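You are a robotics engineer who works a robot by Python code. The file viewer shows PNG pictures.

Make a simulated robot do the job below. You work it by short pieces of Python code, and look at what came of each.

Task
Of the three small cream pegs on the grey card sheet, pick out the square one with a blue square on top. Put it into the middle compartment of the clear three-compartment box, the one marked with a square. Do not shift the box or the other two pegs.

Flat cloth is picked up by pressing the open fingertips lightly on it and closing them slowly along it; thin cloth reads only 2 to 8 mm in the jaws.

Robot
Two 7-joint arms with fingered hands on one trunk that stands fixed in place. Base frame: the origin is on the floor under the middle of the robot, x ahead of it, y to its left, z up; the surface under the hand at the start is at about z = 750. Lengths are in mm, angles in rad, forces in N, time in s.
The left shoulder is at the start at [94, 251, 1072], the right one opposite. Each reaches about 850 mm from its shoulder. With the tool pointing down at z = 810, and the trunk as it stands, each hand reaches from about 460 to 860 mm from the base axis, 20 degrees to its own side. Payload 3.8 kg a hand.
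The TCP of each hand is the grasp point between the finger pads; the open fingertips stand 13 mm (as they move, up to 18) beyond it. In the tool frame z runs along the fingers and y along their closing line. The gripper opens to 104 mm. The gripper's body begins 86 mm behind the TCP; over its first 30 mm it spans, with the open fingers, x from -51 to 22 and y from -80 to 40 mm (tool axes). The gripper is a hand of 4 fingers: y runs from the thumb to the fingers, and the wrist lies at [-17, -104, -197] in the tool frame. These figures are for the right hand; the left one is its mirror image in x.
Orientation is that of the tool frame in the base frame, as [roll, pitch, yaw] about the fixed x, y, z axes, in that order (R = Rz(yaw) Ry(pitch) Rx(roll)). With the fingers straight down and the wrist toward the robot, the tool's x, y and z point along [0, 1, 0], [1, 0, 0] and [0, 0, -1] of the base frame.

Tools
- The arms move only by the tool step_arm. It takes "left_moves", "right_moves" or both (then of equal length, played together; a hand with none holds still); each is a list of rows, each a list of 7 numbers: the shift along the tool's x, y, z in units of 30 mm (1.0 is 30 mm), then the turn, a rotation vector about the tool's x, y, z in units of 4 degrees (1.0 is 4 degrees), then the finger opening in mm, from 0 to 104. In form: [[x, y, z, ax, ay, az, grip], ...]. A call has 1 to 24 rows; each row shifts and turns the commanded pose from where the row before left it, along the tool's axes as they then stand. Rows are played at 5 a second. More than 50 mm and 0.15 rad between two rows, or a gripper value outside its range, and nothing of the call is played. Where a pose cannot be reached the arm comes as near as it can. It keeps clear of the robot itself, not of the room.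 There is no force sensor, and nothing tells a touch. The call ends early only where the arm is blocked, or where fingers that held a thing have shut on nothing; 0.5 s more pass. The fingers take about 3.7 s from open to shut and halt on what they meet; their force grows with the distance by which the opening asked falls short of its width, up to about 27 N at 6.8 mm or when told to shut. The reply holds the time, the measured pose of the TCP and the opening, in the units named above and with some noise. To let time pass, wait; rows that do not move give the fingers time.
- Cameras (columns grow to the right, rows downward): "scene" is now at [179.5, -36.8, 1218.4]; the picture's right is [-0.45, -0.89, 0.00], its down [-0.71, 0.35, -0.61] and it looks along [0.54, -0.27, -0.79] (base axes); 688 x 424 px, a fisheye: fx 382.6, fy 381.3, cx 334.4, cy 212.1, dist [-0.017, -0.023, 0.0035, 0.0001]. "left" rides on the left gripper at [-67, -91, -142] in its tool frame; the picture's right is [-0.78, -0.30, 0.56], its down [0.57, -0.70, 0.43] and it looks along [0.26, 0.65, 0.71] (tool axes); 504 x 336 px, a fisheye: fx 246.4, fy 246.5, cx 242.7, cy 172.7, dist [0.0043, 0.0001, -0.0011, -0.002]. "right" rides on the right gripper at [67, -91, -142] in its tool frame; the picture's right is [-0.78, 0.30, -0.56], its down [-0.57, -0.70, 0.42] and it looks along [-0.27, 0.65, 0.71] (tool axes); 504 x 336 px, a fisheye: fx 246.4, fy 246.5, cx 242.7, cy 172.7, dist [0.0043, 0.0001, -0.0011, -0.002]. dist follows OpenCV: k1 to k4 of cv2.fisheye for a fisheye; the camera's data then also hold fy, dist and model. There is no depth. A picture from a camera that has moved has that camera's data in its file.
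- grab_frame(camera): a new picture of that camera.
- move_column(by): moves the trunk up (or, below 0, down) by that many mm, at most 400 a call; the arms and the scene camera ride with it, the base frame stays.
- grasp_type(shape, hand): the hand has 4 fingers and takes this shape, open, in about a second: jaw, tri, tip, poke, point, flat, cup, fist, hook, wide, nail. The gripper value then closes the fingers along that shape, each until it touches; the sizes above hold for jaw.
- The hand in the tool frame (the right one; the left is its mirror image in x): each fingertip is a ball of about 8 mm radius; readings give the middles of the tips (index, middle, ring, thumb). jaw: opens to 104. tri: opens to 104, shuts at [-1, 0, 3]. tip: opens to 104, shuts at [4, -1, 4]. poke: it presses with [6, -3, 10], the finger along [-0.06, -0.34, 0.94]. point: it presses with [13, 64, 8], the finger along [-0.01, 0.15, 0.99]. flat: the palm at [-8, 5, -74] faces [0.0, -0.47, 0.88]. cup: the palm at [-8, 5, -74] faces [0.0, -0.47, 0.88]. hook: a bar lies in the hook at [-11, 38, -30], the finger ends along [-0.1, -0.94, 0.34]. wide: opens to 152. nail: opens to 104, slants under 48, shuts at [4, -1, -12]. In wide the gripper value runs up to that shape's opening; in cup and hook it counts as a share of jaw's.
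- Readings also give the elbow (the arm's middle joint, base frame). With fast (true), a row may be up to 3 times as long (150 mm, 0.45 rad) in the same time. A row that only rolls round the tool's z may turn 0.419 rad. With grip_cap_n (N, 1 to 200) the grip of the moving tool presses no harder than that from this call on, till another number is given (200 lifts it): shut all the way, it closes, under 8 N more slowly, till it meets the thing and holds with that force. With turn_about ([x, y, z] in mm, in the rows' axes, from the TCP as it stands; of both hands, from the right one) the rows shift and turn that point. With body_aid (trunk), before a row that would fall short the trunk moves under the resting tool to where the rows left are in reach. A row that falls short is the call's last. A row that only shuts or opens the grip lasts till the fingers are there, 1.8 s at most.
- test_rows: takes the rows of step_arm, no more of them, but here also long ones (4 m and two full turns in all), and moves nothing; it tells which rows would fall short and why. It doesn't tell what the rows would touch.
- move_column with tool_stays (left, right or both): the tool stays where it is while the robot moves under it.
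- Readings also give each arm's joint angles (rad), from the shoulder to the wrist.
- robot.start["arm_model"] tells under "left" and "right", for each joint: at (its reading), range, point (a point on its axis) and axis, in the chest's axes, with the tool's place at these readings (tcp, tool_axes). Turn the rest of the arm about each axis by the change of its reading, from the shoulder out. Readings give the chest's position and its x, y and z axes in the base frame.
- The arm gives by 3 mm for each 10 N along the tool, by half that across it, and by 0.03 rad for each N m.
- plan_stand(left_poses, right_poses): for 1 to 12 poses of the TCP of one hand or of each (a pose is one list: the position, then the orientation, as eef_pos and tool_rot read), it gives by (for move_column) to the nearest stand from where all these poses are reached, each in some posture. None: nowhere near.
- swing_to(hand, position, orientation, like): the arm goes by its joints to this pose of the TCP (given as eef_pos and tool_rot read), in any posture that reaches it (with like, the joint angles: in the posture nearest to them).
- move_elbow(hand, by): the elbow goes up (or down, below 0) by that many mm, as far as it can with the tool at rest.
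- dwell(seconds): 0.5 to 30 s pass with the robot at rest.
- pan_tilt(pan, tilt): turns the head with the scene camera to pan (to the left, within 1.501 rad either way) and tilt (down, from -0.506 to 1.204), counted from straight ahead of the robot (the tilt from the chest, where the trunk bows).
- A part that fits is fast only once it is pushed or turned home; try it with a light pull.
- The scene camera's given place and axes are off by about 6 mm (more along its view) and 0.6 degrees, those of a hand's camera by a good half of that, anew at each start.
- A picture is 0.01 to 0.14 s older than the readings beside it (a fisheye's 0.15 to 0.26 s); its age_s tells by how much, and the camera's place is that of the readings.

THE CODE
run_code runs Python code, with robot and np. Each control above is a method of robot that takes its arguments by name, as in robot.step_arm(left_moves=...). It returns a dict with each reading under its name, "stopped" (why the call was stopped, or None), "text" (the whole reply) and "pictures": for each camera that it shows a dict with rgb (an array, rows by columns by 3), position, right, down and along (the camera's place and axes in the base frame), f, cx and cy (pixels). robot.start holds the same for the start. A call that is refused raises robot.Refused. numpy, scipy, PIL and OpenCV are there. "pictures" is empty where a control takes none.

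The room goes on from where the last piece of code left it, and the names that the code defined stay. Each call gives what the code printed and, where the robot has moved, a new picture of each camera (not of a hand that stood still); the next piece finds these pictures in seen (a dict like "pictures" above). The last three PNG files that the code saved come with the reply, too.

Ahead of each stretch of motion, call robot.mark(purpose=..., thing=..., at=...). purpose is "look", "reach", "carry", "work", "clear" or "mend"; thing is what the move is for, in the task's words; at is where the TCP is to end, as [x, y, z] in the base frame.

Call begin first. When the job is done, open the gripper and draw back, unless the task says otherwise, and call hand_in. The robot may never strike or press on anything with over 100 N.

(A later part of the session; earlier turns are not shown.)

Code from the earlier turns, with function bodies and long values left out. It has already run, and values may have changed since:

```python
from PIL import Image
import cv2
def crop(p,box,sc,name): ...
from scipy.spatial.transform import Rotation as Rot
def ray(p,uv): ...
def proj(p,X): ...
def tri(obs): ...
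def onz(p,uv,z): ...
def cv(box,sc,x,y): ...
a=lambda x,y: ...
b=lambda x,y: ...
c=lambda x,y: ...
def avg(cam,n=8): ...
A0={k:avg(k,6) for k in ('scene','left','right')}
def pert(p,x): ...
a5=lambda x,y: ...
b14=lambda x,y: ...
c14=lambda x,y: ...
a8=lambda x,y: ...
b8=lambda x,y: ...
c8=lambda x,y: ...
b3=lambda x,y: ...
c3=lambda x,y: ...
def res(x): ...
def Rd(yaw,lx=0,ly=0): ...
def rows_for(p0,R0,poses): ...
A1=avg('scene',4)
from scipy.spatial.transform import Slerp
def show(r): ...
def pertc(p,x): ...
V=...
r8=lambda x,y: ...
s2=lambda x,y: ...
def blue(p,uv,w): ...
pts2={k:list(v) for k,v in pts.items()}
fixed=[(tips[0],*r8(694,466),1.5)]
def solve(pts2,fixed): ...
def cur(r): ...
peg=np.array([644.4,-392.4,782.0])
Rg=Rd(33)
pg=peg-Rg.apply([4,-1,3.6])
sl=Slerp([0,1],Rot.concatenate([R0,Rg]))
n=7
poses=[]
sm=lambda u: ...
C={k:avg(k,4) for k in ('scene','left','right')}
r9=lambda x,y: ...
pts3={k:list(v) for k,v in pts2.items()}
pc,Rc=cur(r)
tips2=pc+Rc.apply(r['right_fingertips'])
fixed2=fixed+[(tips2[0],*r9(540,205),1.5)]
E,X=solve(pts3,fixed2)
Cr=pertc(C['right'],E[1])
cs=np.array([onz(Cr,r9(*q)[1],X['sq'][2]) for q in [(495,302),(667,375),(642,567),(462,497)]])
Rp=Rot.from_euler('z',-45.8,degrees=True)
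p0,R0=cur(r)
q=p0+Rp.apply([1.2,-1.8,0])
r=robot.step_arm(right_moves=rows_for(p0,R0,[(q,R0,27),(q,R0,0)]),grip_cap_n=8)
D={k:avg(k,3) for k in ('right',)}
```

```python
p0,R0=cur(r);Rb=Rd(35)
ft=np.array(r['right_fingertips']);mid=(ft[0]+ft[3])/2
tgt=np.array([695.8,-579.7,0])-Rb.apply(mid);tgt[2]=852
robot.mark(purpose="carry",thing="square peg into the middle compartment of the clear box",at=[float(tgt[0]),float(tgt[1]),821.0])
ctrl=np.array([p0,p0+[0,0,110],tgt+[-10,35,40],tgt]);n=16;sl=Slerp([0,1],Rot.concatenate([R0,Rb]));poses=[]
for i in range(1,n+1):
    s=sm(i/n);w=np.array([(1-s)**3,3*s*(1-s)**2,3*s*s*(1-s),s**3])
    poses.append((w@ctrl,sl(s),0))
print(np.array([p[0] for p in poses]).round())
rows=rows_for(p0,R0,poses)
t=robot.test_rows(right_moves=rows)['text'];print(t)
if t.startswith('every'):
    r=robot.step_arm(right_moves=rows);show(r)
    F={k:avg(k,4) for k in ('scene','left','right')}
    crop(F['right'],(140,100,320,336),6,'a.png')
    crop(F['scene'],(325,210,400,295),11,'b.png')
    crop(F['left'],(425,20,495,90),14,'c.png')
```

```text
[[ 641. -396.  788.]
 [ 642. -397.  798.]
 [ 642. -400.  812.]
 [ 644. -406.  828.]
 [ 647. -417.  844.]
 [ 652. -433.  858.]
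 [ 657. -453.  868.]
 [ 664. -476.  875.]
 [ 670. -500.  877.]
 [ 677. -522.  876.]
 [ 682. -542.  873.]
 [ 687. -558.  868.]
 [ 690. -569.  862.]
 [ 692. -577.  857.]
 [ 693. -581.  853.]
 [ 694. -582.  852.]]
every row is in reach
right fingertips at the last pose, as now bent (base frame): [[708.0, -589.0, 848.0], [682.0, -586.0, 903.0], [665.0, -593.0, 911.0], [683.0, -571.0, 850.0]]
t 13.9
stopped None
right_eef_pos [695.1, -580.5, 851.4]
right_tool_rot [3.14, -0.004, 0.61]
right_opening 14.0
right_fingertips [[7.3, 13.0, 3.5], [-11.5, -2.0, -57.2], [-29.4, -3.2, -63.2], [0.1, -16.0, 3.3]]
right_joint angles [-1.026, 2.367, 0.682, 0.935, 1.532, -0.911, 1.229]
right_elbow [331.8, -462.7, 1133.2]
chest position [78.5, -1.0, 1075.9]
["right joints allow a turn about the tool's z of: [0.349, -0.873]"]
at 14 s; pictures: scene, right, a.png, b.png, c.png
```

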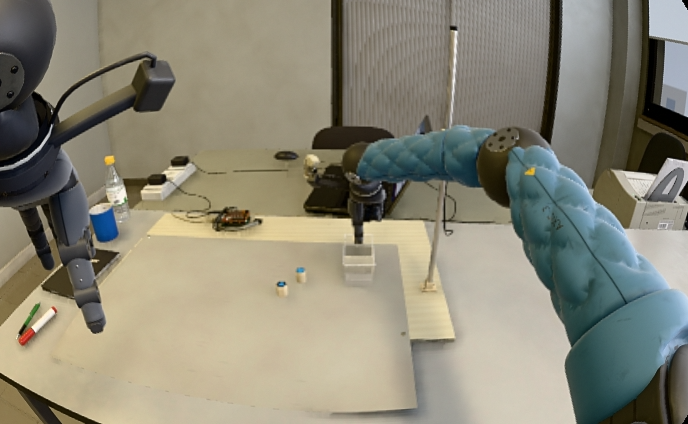

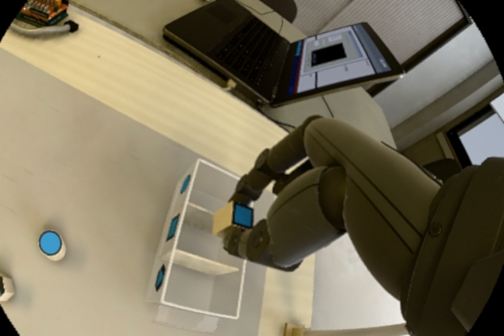

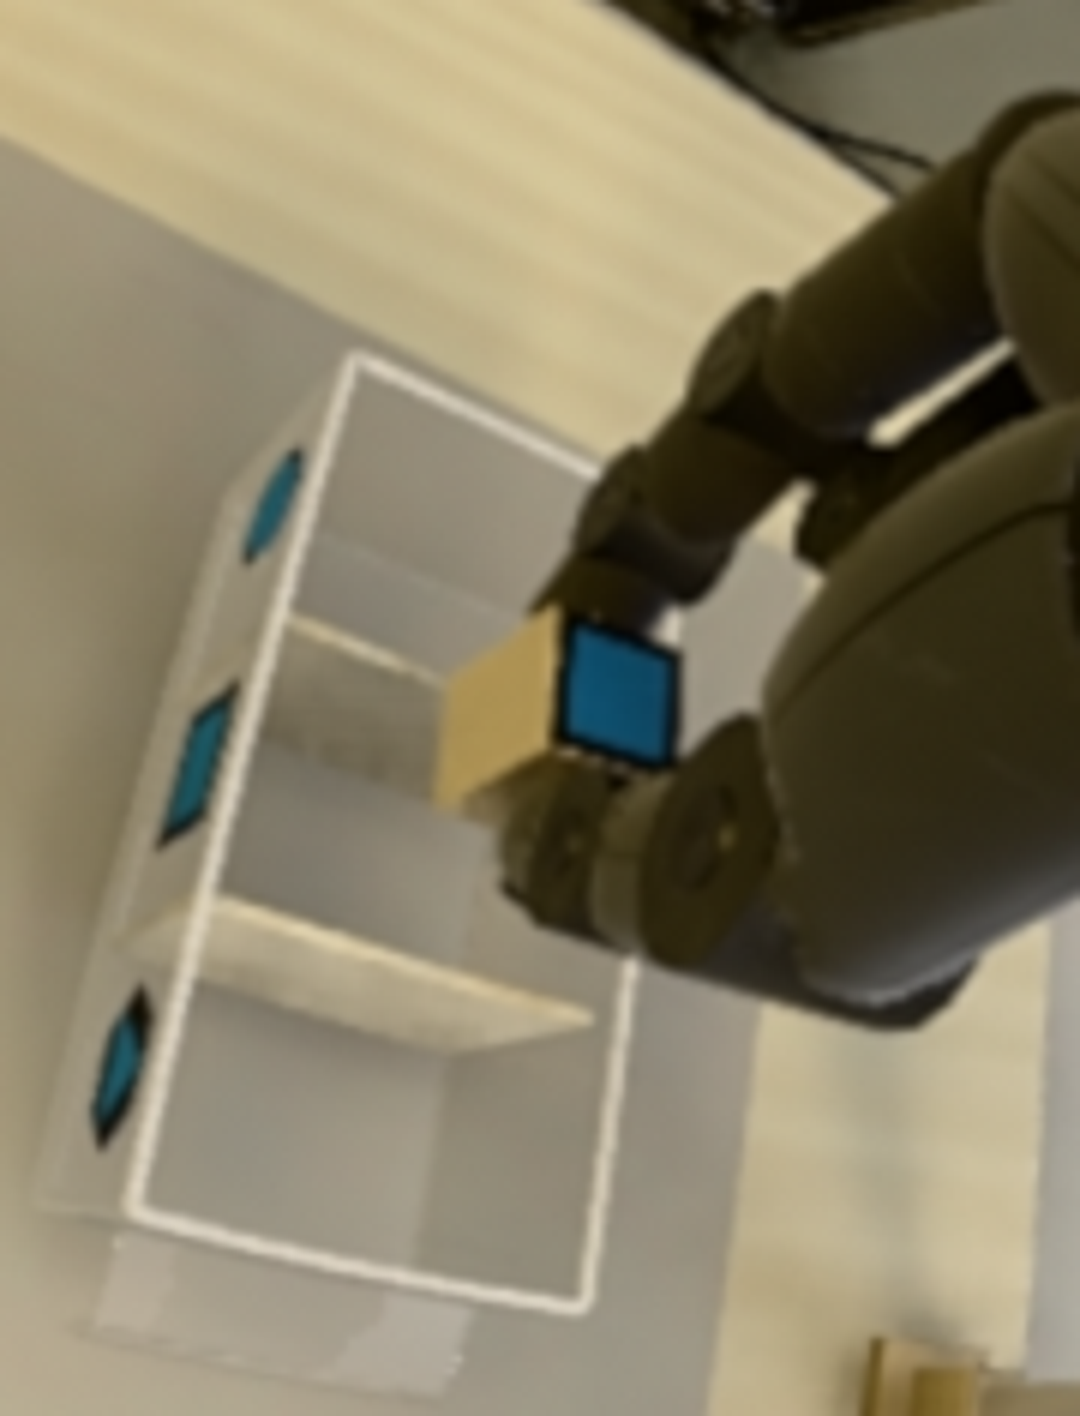

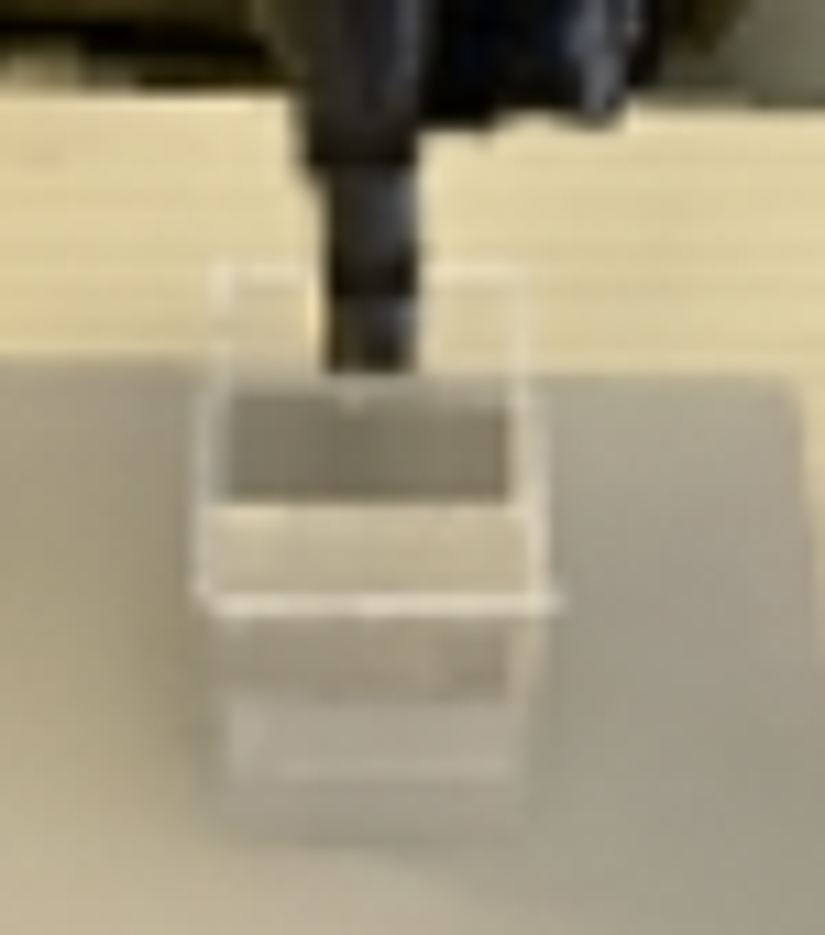

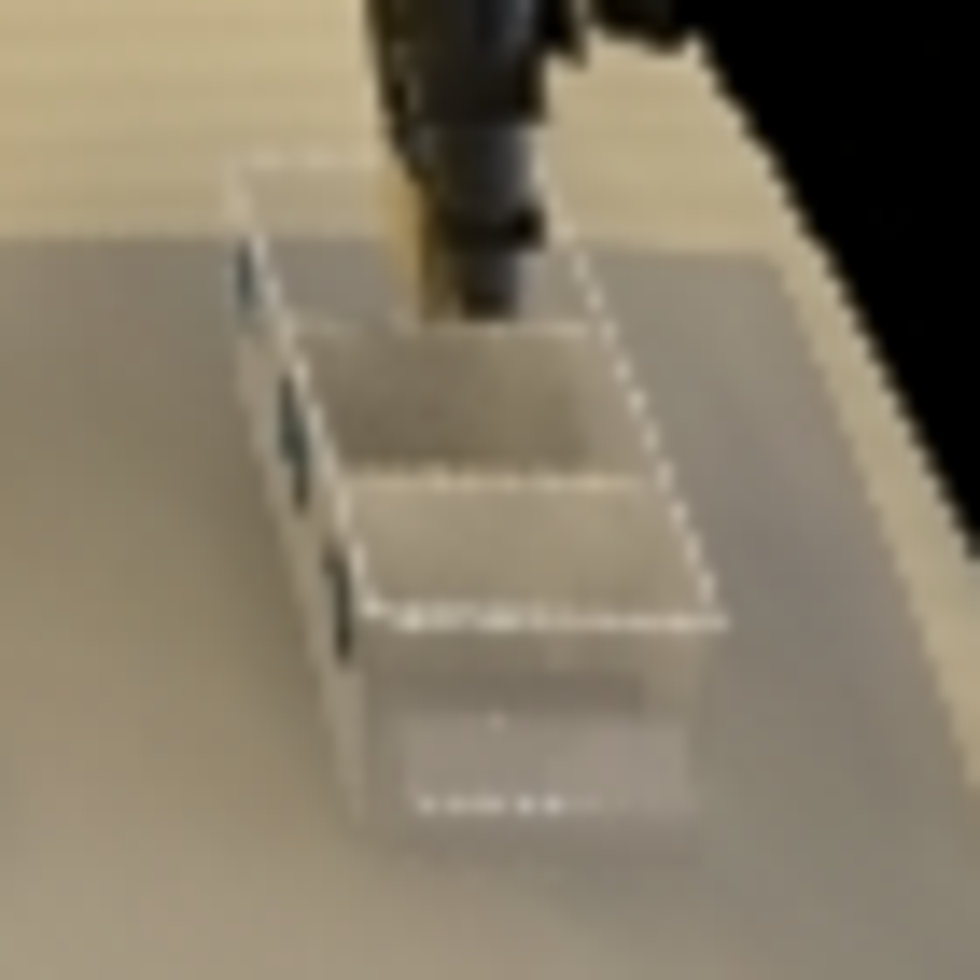

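```python
V['r3']=(F['right'],1);V['s3']=(F['scene'],0)
r6=lambda x,y:('r3',cv((140,100),6,x,y)); s11=lambda x,y:('s3',cv((325,210),11,x,y)); r12=lambda x,y:('r2',cv((275,60),12,x,y))
pts4={k:list(v) for k,v in pts3.items()}
pts4['circ']+=[('r3',blue(F['right'],(50,243),17))]
pts4['nl']+=[r6(133,1212),s11(203,603)];pts4['nr']+=[r6(585,1308),s11(548,605)];pts4['fl']+=[r6(355,357),r12(445,175),s11(220,270)];pts4['fr']+=[r12(785,455),s11(522,273)]
pts4['d1l']+=[r6(210,900)];pts4['d1r']+=[r6(595,1020)];pts4['d2l']+=[r6(280,618),r12(445,427)]
E,X=solve(pts4,fixed2)
Cr=pertc(F['right'],E[1]);pc,Rc=cur(r);tips3=pc+Rc.apply(r['right_fingertips'])
ax=X['fl']-X['nl'];ang=np.degrees(np.arctan2(ax[1],ax[0]));print('axis',ang)
Rx=Rot.from_euler('z',ang,degrees=True);o=(tips3[0]+tips3[3])/2;o[2]=0
L=lambda Y:Rx.inv().apply(Y-o).round(1)
print('tips',L(tips3[[0,3]]))
for q in [(133,1212),(585,1308),(355,357),(595,472)]: print('rim',L(onz(Cr,r6(*q)[1],X['nl'][2])))
for q in [(220,902),(595,1020),(292,622),(440,683)]: print('div',L(onz(Cr,r6(*q)[1],X['d1l'][2])))
for z in (758,762,766): print('floor',L(onz(Cr,r6(450,1052)[1],z)),L(onz(Cr,r6(118,942)[1],z)))
zt=pc[2]+2.1
print('pegtop',[L(onz(Cr,r6(*q)[1],zt)) for q in [(565,613),(682,657),(676,773),(556,740)]])
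print('pegbottom',[L(onz(Cr,r6(*q)[1],zt-28)) for q in [(443,687),(437,808)]])
```

```text
41.43129042309731 [[-2.0723  4.8343  0.9887  0.0028 -0.0076  0.0027]
 [-0.6712 -1.4841 -3.0122  0.004   0.0007  0.0017]
 [ 1.3874 -0.0561 -3.7795  0.0031  0.0008 -0.0022]]
sq [ 645.7 -390.2  789. ]
tri [ 729.7 -391.1  789.9]
circ [ 743.9 -449.7  791.2]
nl [ 670.4 -508.   816.1]
nr [ 626.9 -554.2  817.1]
fl [ 764.9 -597.   815.8]
fr [ 722.7 -645.1  815.4]
d1l [ 700.3 -539.   810.1]
d1r [ 659.  -582.8  811. ]
d2l [ 732.3 -568.6  809.3]
d2r [ 690.9 -611.4  810.4]
pin1 [1178.  -230.7  767.3]
pin2 [955.2 -14.2 767.2]
pin3 [ 482.8 -486.1  766.3]
cap [1393.  -189.5  955.5]
corner [ 353.8 -374.1  769. ]
corner2 [ 406.6 -550.6  758.8]
corner3 [ 702.3 -719.4  767.4]
polebase [ 536.6 -634.7  769. ]
axis -43.26830092820234
tips [[ 14.9   0.6 847.9]
 [-14.9  -0.6 848.1]]
rim [-67.   31.9 816.1]
rim [-66.9 -32.5 816.1]
rim [ 63.1  32.2 816.1]
rim [ 63.6 -13.  816.1]
div [-23.7  28.4 810.1]
div [-23.7 -31.2 810.1]
div [ 19.3  28.5 810.1]
div [ 19.4   3.8 810.1]
floor [-22.8 -34.  758. ] [-21.8  28.7 758. ]
floor [-23.6 -32.1 762. ] [-22.8  29.6 762. ]
floor [-24.6 -30.2 766. ] [-23.6  30.5 766. ]
pegtop [array([ 12.9,   7.6, 853.5]), array([ 13.8, -10.3, 853.5]), array([ -2.2, -11.5, 853.5]), array([ -3.9,   6. , 853.5])]
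pegbottom [array([ 11.2,   9.8, 825.5]), array([ -6. ,   7. , 825.5])]
at 14 s; pictures: none, as the robot has not moved
```

```python
p0,R0=cur(r);q=p0+Rx.apply([-3,0,0]);q[2]=823
n=5;poses=[(p0+(q-p0)*np.array([sm(1.5*i/n),sm(1.5*i/n),sm(i/n)]),R0,0) for i in range(1,n+1)]
r=robot.step_arm(right_moves=rows_for(p0,R0,poses));show(r);print(q)
G={k:avg(k,4) for k in ('scene','left','right')}
crop(G['right'],(150,110,310,320),6,'a.png')
crop(G['scene'],(325,210,400,295),11,'b.png')
crop(G['left'],(425,20,495,90),14,'c.png')
```

```text
t 15.3
stopped None
right_eef_pos [691.2, -578.9, 825.1]
right_tool_rot [3.14, -0.002, 0.61]
right_opening 14.0
right_fingertips [[7.3, 13.0, 3.5], [-11.5, -2.0, -57.2], [-29.4, -3.2, -63.2], [0.1, -16.0, 3.3]]
right_joint angles [-1.07, 2.367, 0.668, 0.949, 1.51, -0.866, 1.281]
right_elbow [331.7, -465.0, 1120.3]
chest position [78.5, -1.1, 1075.9]
["right joints allow a turn about the tool's z of: [0.349, -0.698]"]
[ 692.91554377 -578.44375318  823.        ]
at 15 s; pictures: scene, right, a.png, b.png, c.png
```

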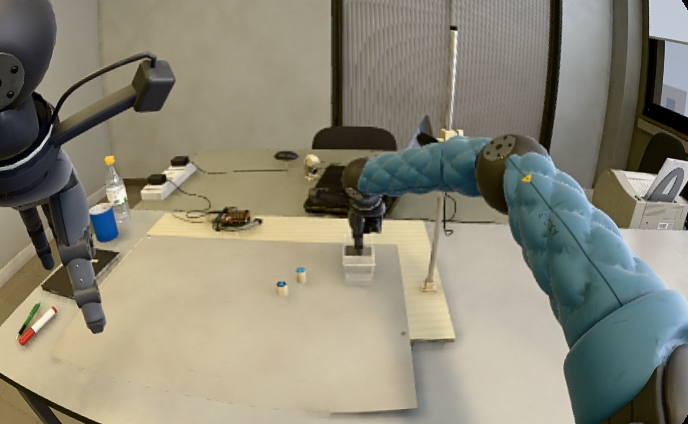

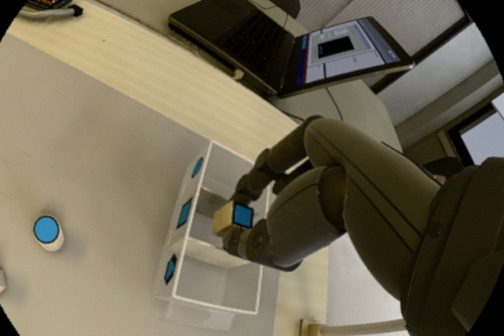

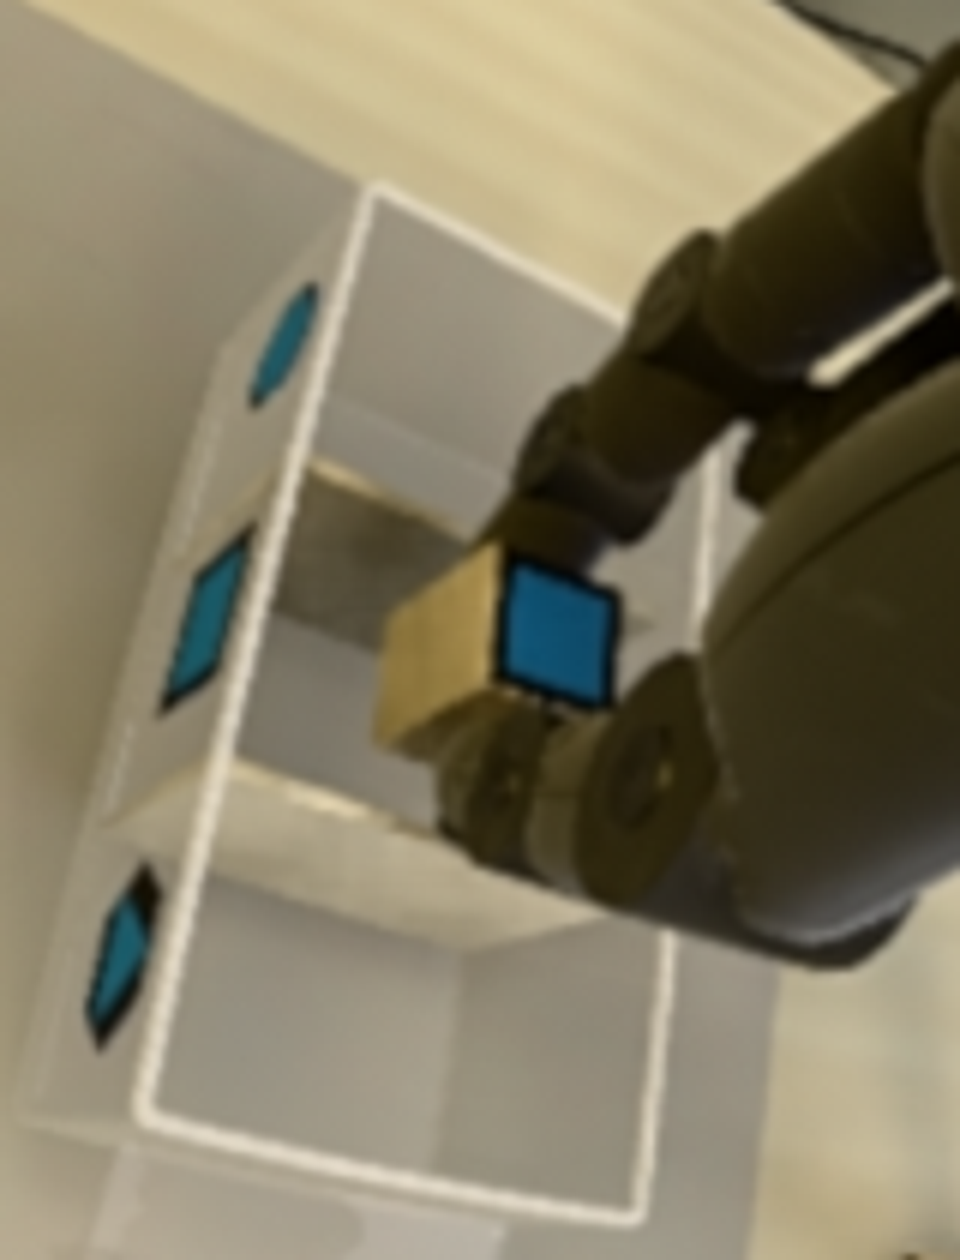

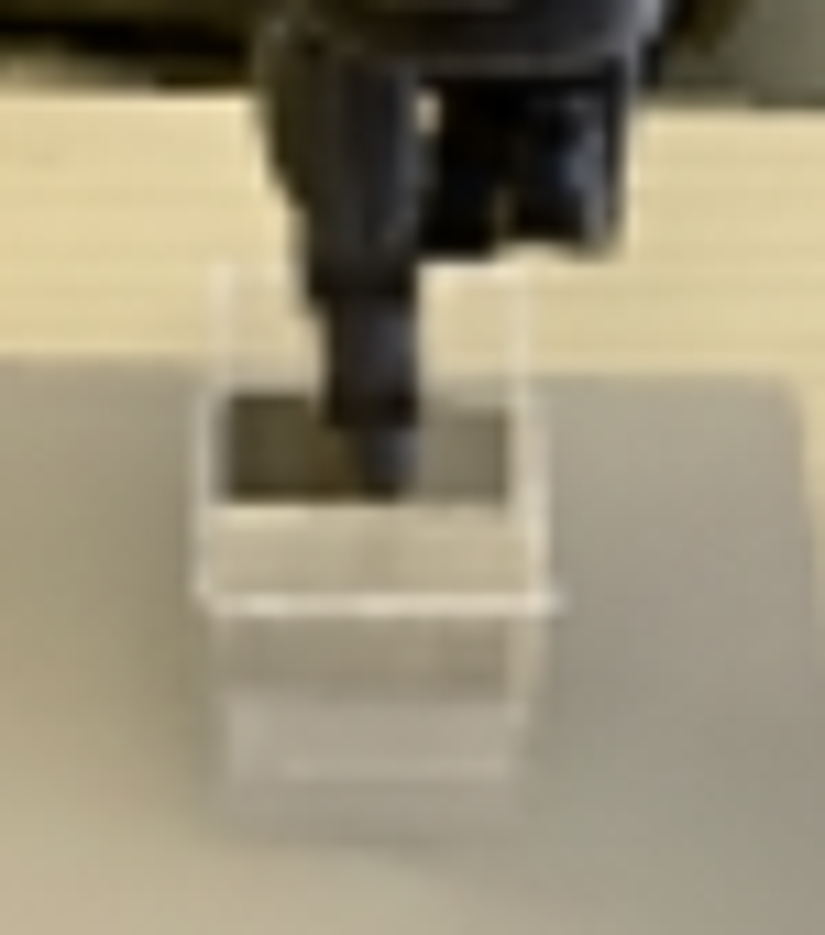

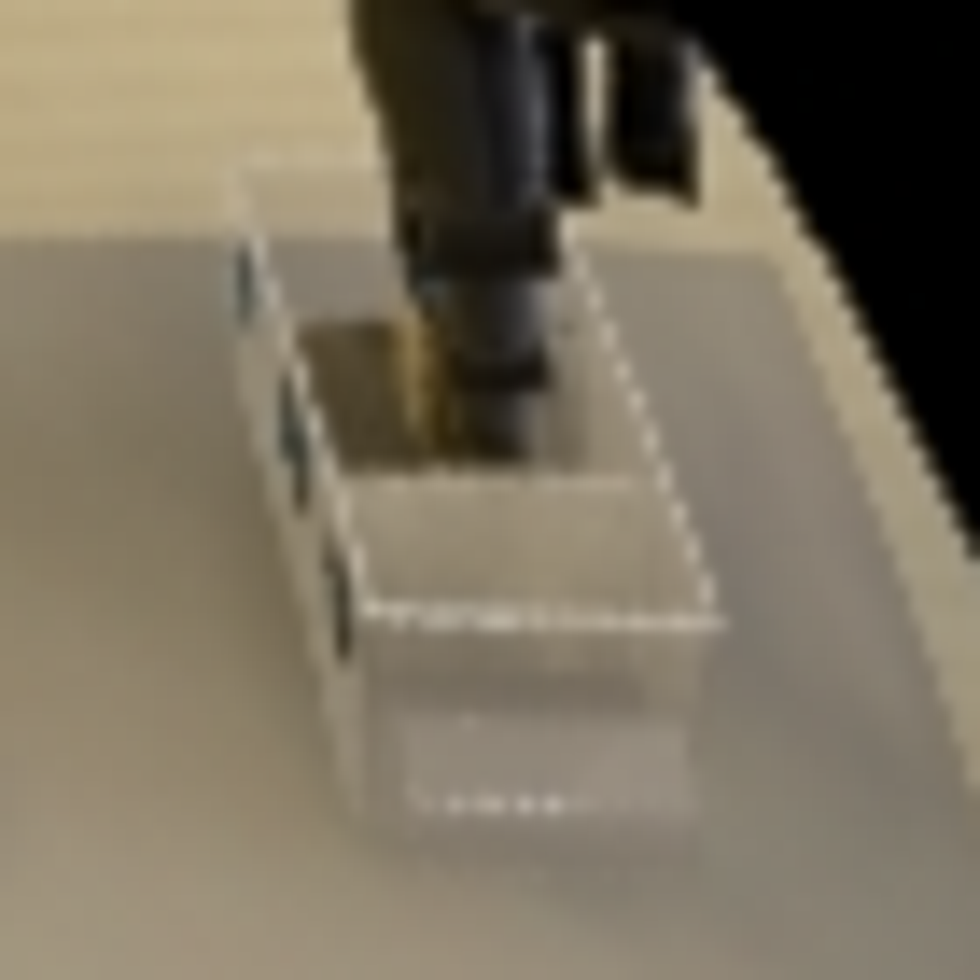

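```python
p0,R0=cur(r);q=p0+[0,0,-2]
robot.mark(purpose="clear",thing="square peg in the middle compartment",at=[665.,-525.,930.])
r=robot.step_arm(right_moves=rows_for(p0,R0,[(q,R0,0),(q,R0,23)]));show(r)
H={k:avg(k,3) for k in ('right',)}
crop(H['right'],(150,110,310,320),6,'a.png')
```

```text
t 16.9
stopped None
right_eef_pos [691.2, -579.4, 821.1]
right_tool_rot [3.14, -0.004, 0.61]
right_opening 25.2
right_fingertips [[9.1, 19.7, 4.1], [-11.5, -2.0, -57.2], [-30.4, -5.3, -63.5], [0.8, -22.1, 2.7]]
right_joint angles [-1.077, 2.368, 0.67, 0.946, 1.51, -0.862, 1.281]
right_elbow [336.9, -464.5, 1119.6]
chest position [78.5, -1.0, 1075.9]
["right joints allow a turn about the tool's z of: [0.349, -0.698]"]
at 17 s; pictures: scene, right, a.png
```

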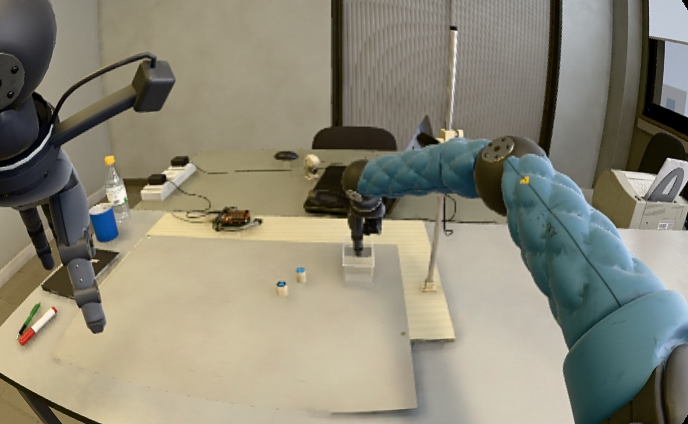

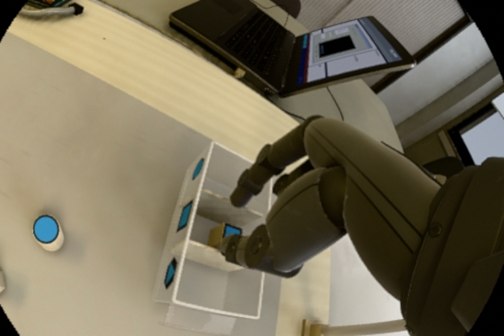

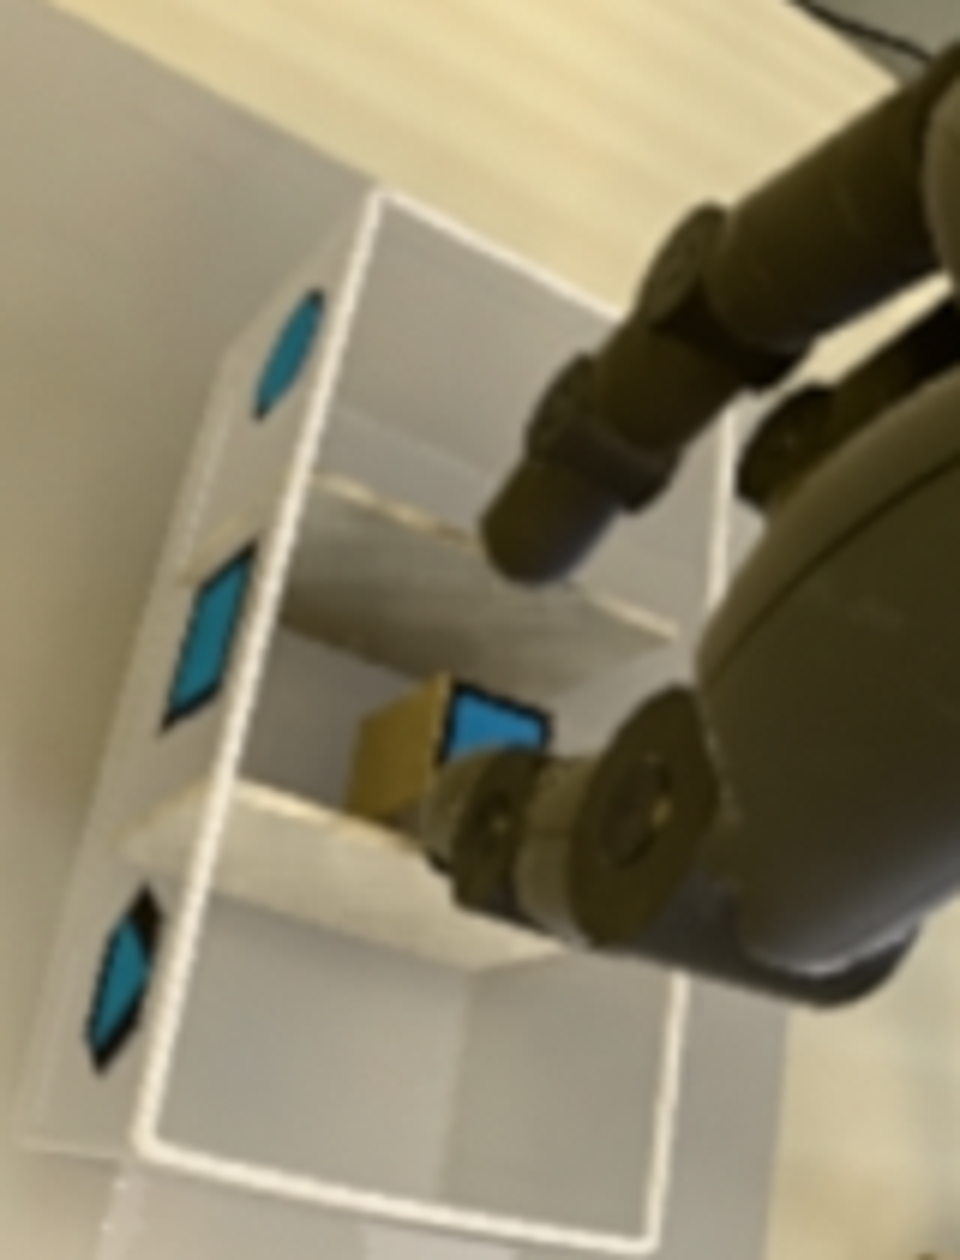

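```python
p0,R0=cur(r);tg=np.array([665,-525,930.]);Rb=Rd(42)
ctrl=np.array([p0,p0+[0,0,60],p0+[0,0,95],tg]);n=10;sl=Slerp([0,1],Rot.concatenate([R0,Rb]));poses=[]
for i in range(1,n+1):
    s=sm(i/n);w=np.array([(1-s)**3,3*s*(1-s)**2,3*s*s*(1-s),s**3])
    poses.append((w@ctrl,sl(s**3),23 if i<=2 else 23+(i-2)*5))
rows=rows_for(p0,R0,poses)
t=robot.test_rows(right_moves=rows)['text'];print(t)
if t.startswith('every'):
    r=robot.step_arm(right_moves=rows);show(r)
    J={k:avg(k,6) for k in ('scene','left','right')}
    crop(J['right'],(150,110,320,300),6,'a.png')
    def pair(p,q,box,sc,name):
        ims=[Image.fromarray(z['rgb'].astype('uint8')).crop(box) for z in (p,q)]
        ims=[np.array(i.resize((i.width*sc,i.height*sc),Image.BICUBIC)) for i in ims]
        Image.fromarray(np.hstack(ims)).save(name)
    pair(A1,J['scene'],(270,222,385,322),7,'b.png')
    pair(A0['left'],J['left'],(390,22,485,122),8,'c.png')
    for nm,Z,qs in (('before',G,[(143,1113),(638,1218),(375,188)]),('after',H,[(143,1142),(652,1248),(381,192)])):
        Cr=pertc(Z['right'],E[1])
        print(nm,[onz(Cr,cv((150,110),6,*q),816) for q in qs],onz(Cr,blue(Z['right'],(46,229),18),790))
```

```text
every row is in reach
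right fingertips at the last pose, as now bent (base frame): [[685.0, -534.0, 927.0], [655.0, -529.0, 982.0], [638.0, -540.0, 990.0], [651.0, -509.0, 928.0]]
t 19.5
stopped None
right_eef_pos [664.9, -524.4, 931.5]
right_tool_rot [-3.138, 0.0, 0.735]
right_opening 62.2
right_fingertips [[9.2, 38.8, 5.3], [-10.7, -3.3, -45.9], [-30.0, -6.8, -53.2], [0.4, -39.8, 2.9]]
right_joint angles [-0.724, 2.279, 0.648, 1.292, 1.454, -1.047, 1.255]
right_elbow [287.0, -486.2, 1186.9]
chest position [78.4, -1.0, 1075.9]
["right joints allow a turn about the tool's z of: [0.873, -1.571]"]
before [array([ 671.4, -509.4,  816. ]), array([ 627.8, -555.4,  816. ]), array([ 764.3, -596.8,  816. ])] [ 744.1 -451.3  790. ]
after [array([ 668.2, -507.9,  816. ]), array([ 623.2, -554.7,  816. ]), array([ 762.4, -597. ,  816. ])] [ 743.5 -451.5  790. ]
at 20 s; pictures: scene, right, a.png, b.png, c.png
```

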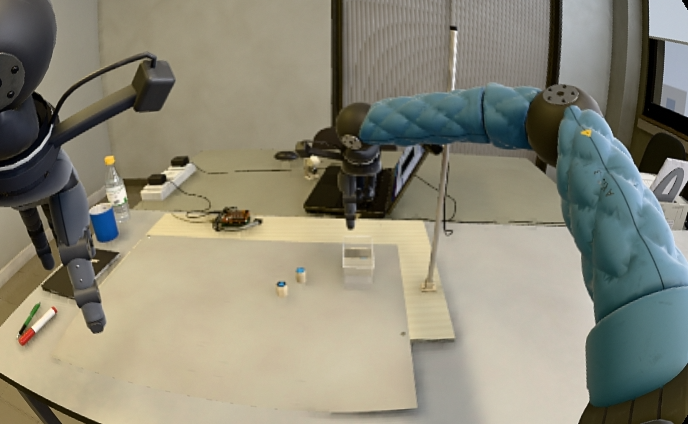

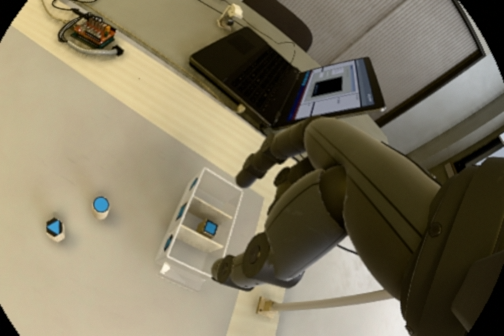

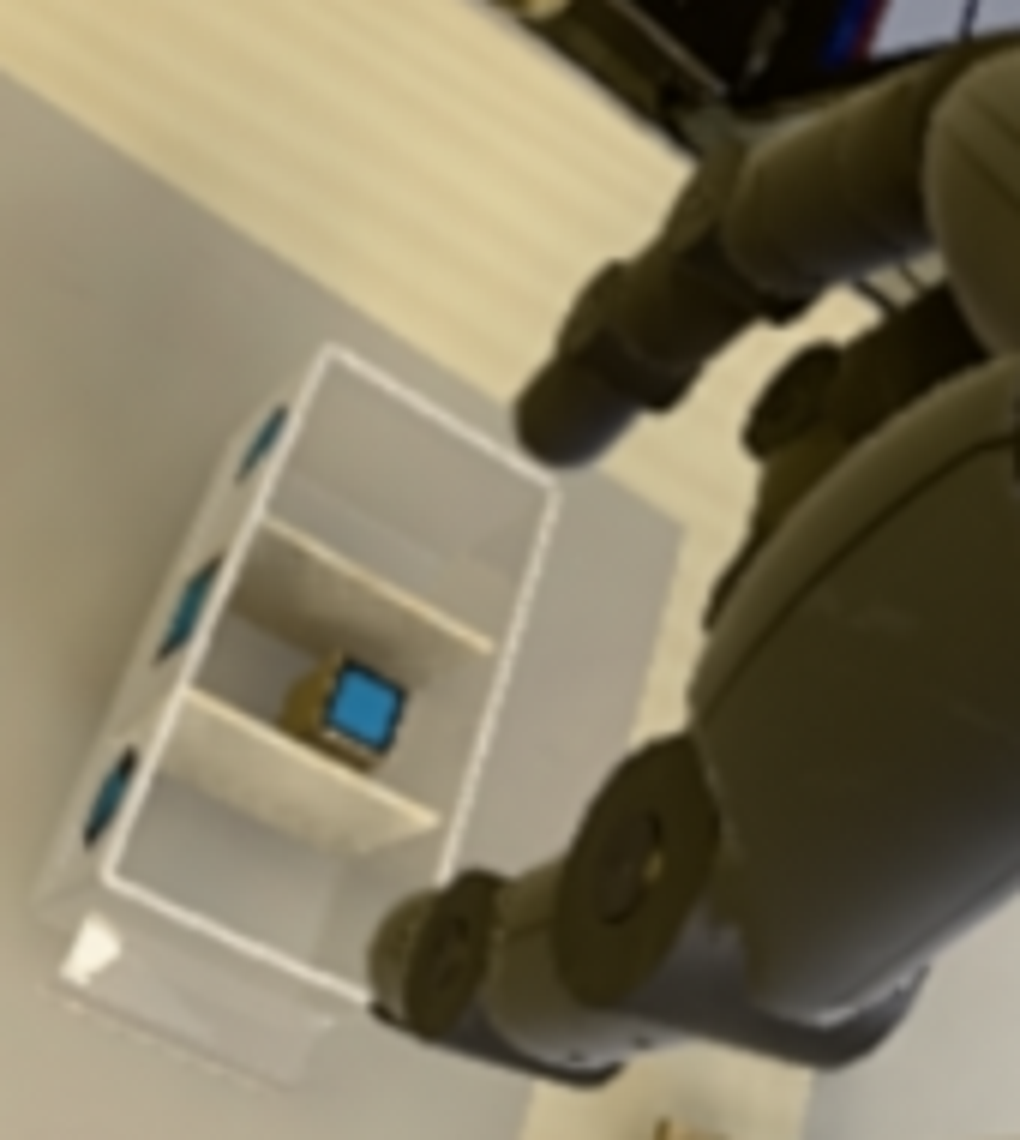

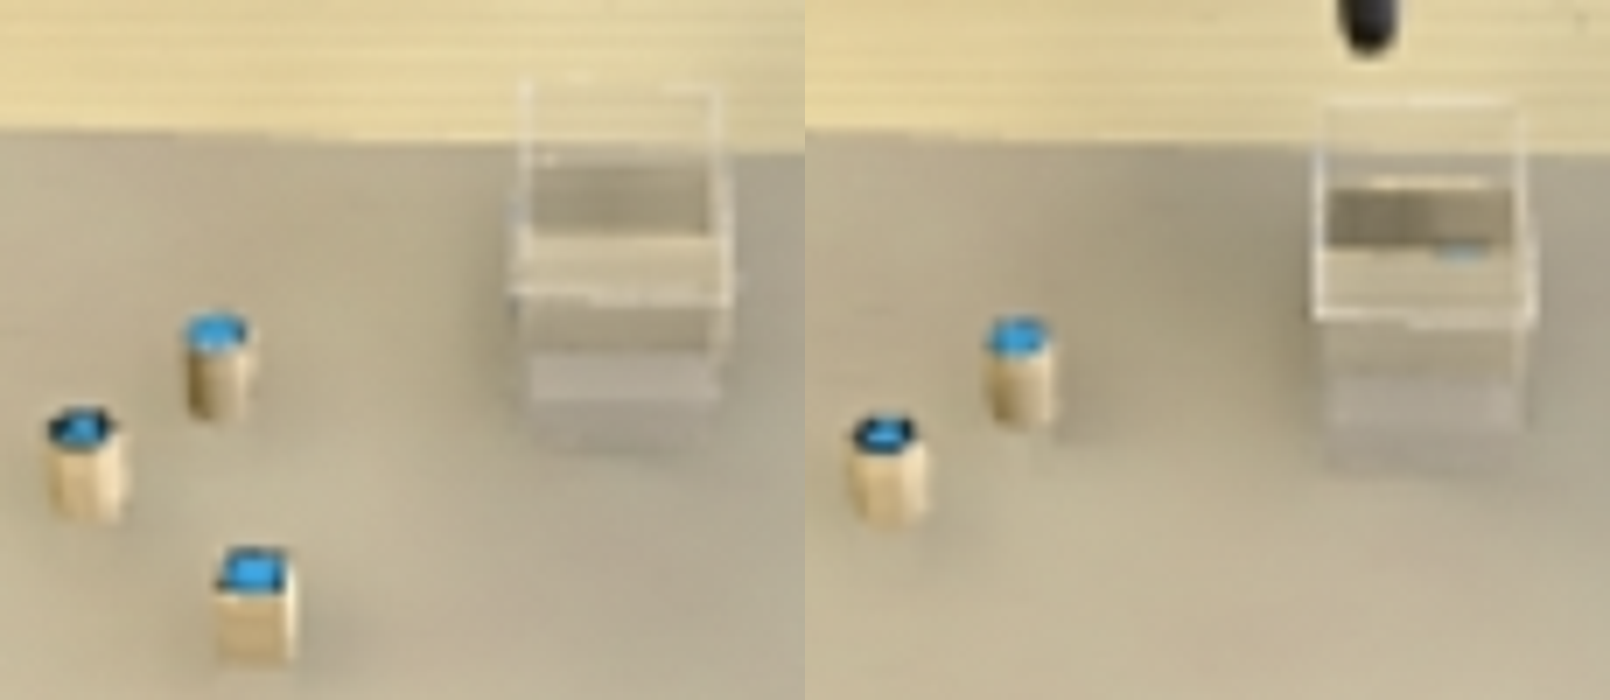

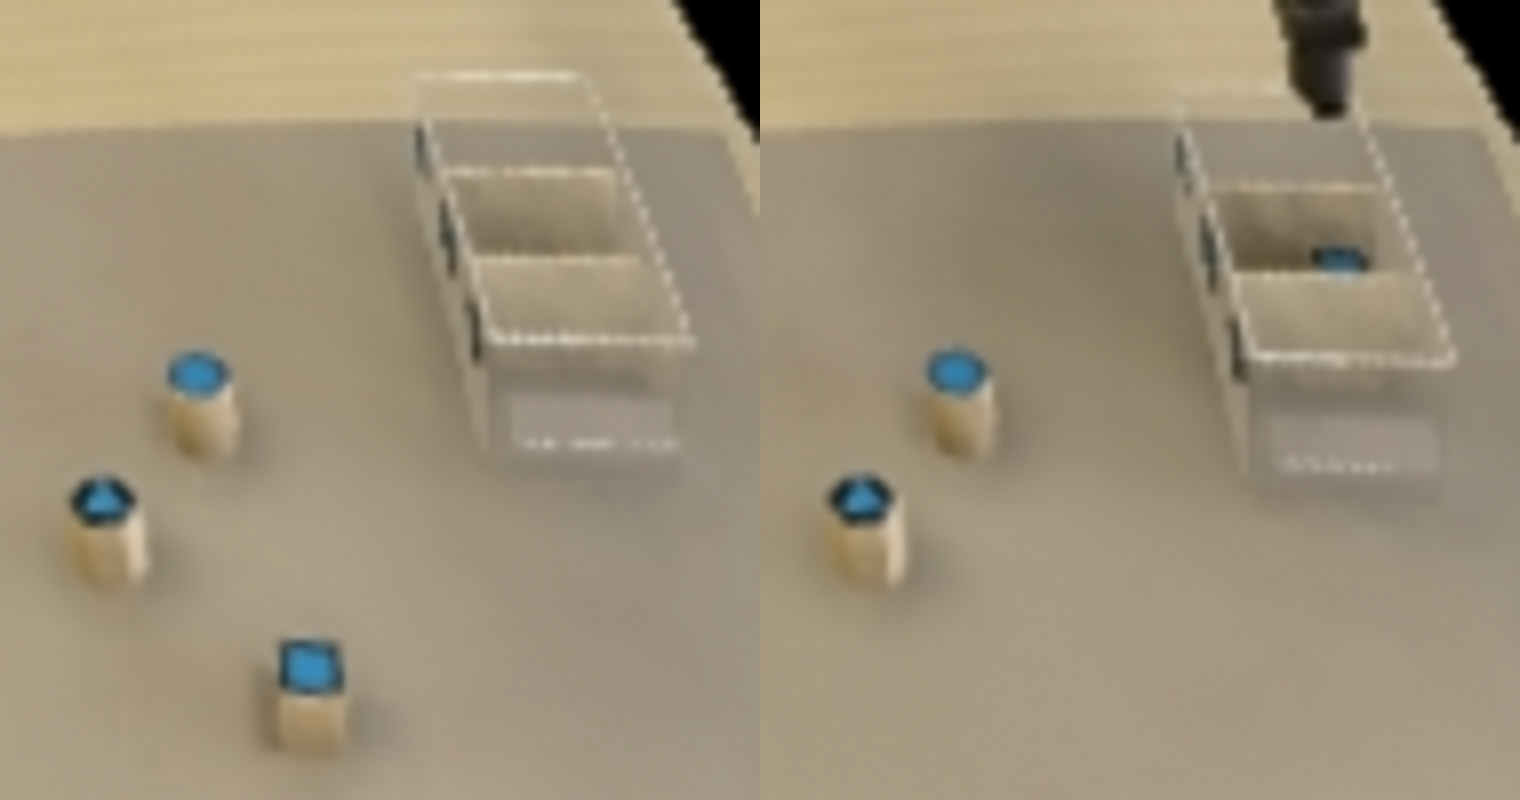

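```python
def ortho(p,z,c=(696,-577),hw=(95,55),sc=6):
    u=np.arange(-hw[0],hw[0],1/sc);v=np.arange(hw[1],-hw[1],-1/sc);U,W=np.meshgrid(u,v)
    Y=Rx.apply(np.stack([U.ravel(),W.ravel(),0*U.ravel()],1))+[c[0],c[1],z]
    uv=proj(p,Y).reshape(*U.shape,2).astype('float32')
    im=cv2.remap(p['rgb'].astype('float32'),uv[...,0],uv[...,1],cv2.INTER_CUBIC).clip(0,255).astype('uint8')
    return im
def marks(im,hw=(95,55),sc=6):
    im=im.copy()
    for a_ in (-65,-21.7,21.7,65):
        for b_ in (-32,32): cv2.drawMarker(im,(int((a_+hw[0])*sc),int((hw[1]-b_)*sc)),(255,0,0),cv2.MARKER_CROSS,14,1)
    return im
Image.fromarray(np.vstack([marks(ortho(pertc(Z['right'],E[1]),816)) for Z in (F,J)])).save('a.png')
Image.fromarray(np.vstack([marks(ortho(pertc(Z['left'],E[2]),816)) for Z in (F,J)])).save('b.png')
Image.fromarray(np.vstack([marks(ortho(pertc(Z['scene'],E[0]),816)) for Z in (F,J)])).save('c.png')
Cr=pertc(J['right'],E[1]);print(onz(Cr,blue(J['right'],(101,204),14),790),onz(Cr,blue(J['right'],(54,227),14),790))
print([onz(Cr,cv((150,110),6,*q),816) for q in [(108,878),(331,347),(556,487)]])
```

```text
[ 743.6 -450.   790. ] [ 728.2 -389.8  790. ]
[array([ 664. , -501.7,  816. ]), array([ 758.4, -589.9,  816. ]), array([ 715.2, -635.7,  816. ])]
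at 20 s; pictures: a.png, b.png, c.png
```

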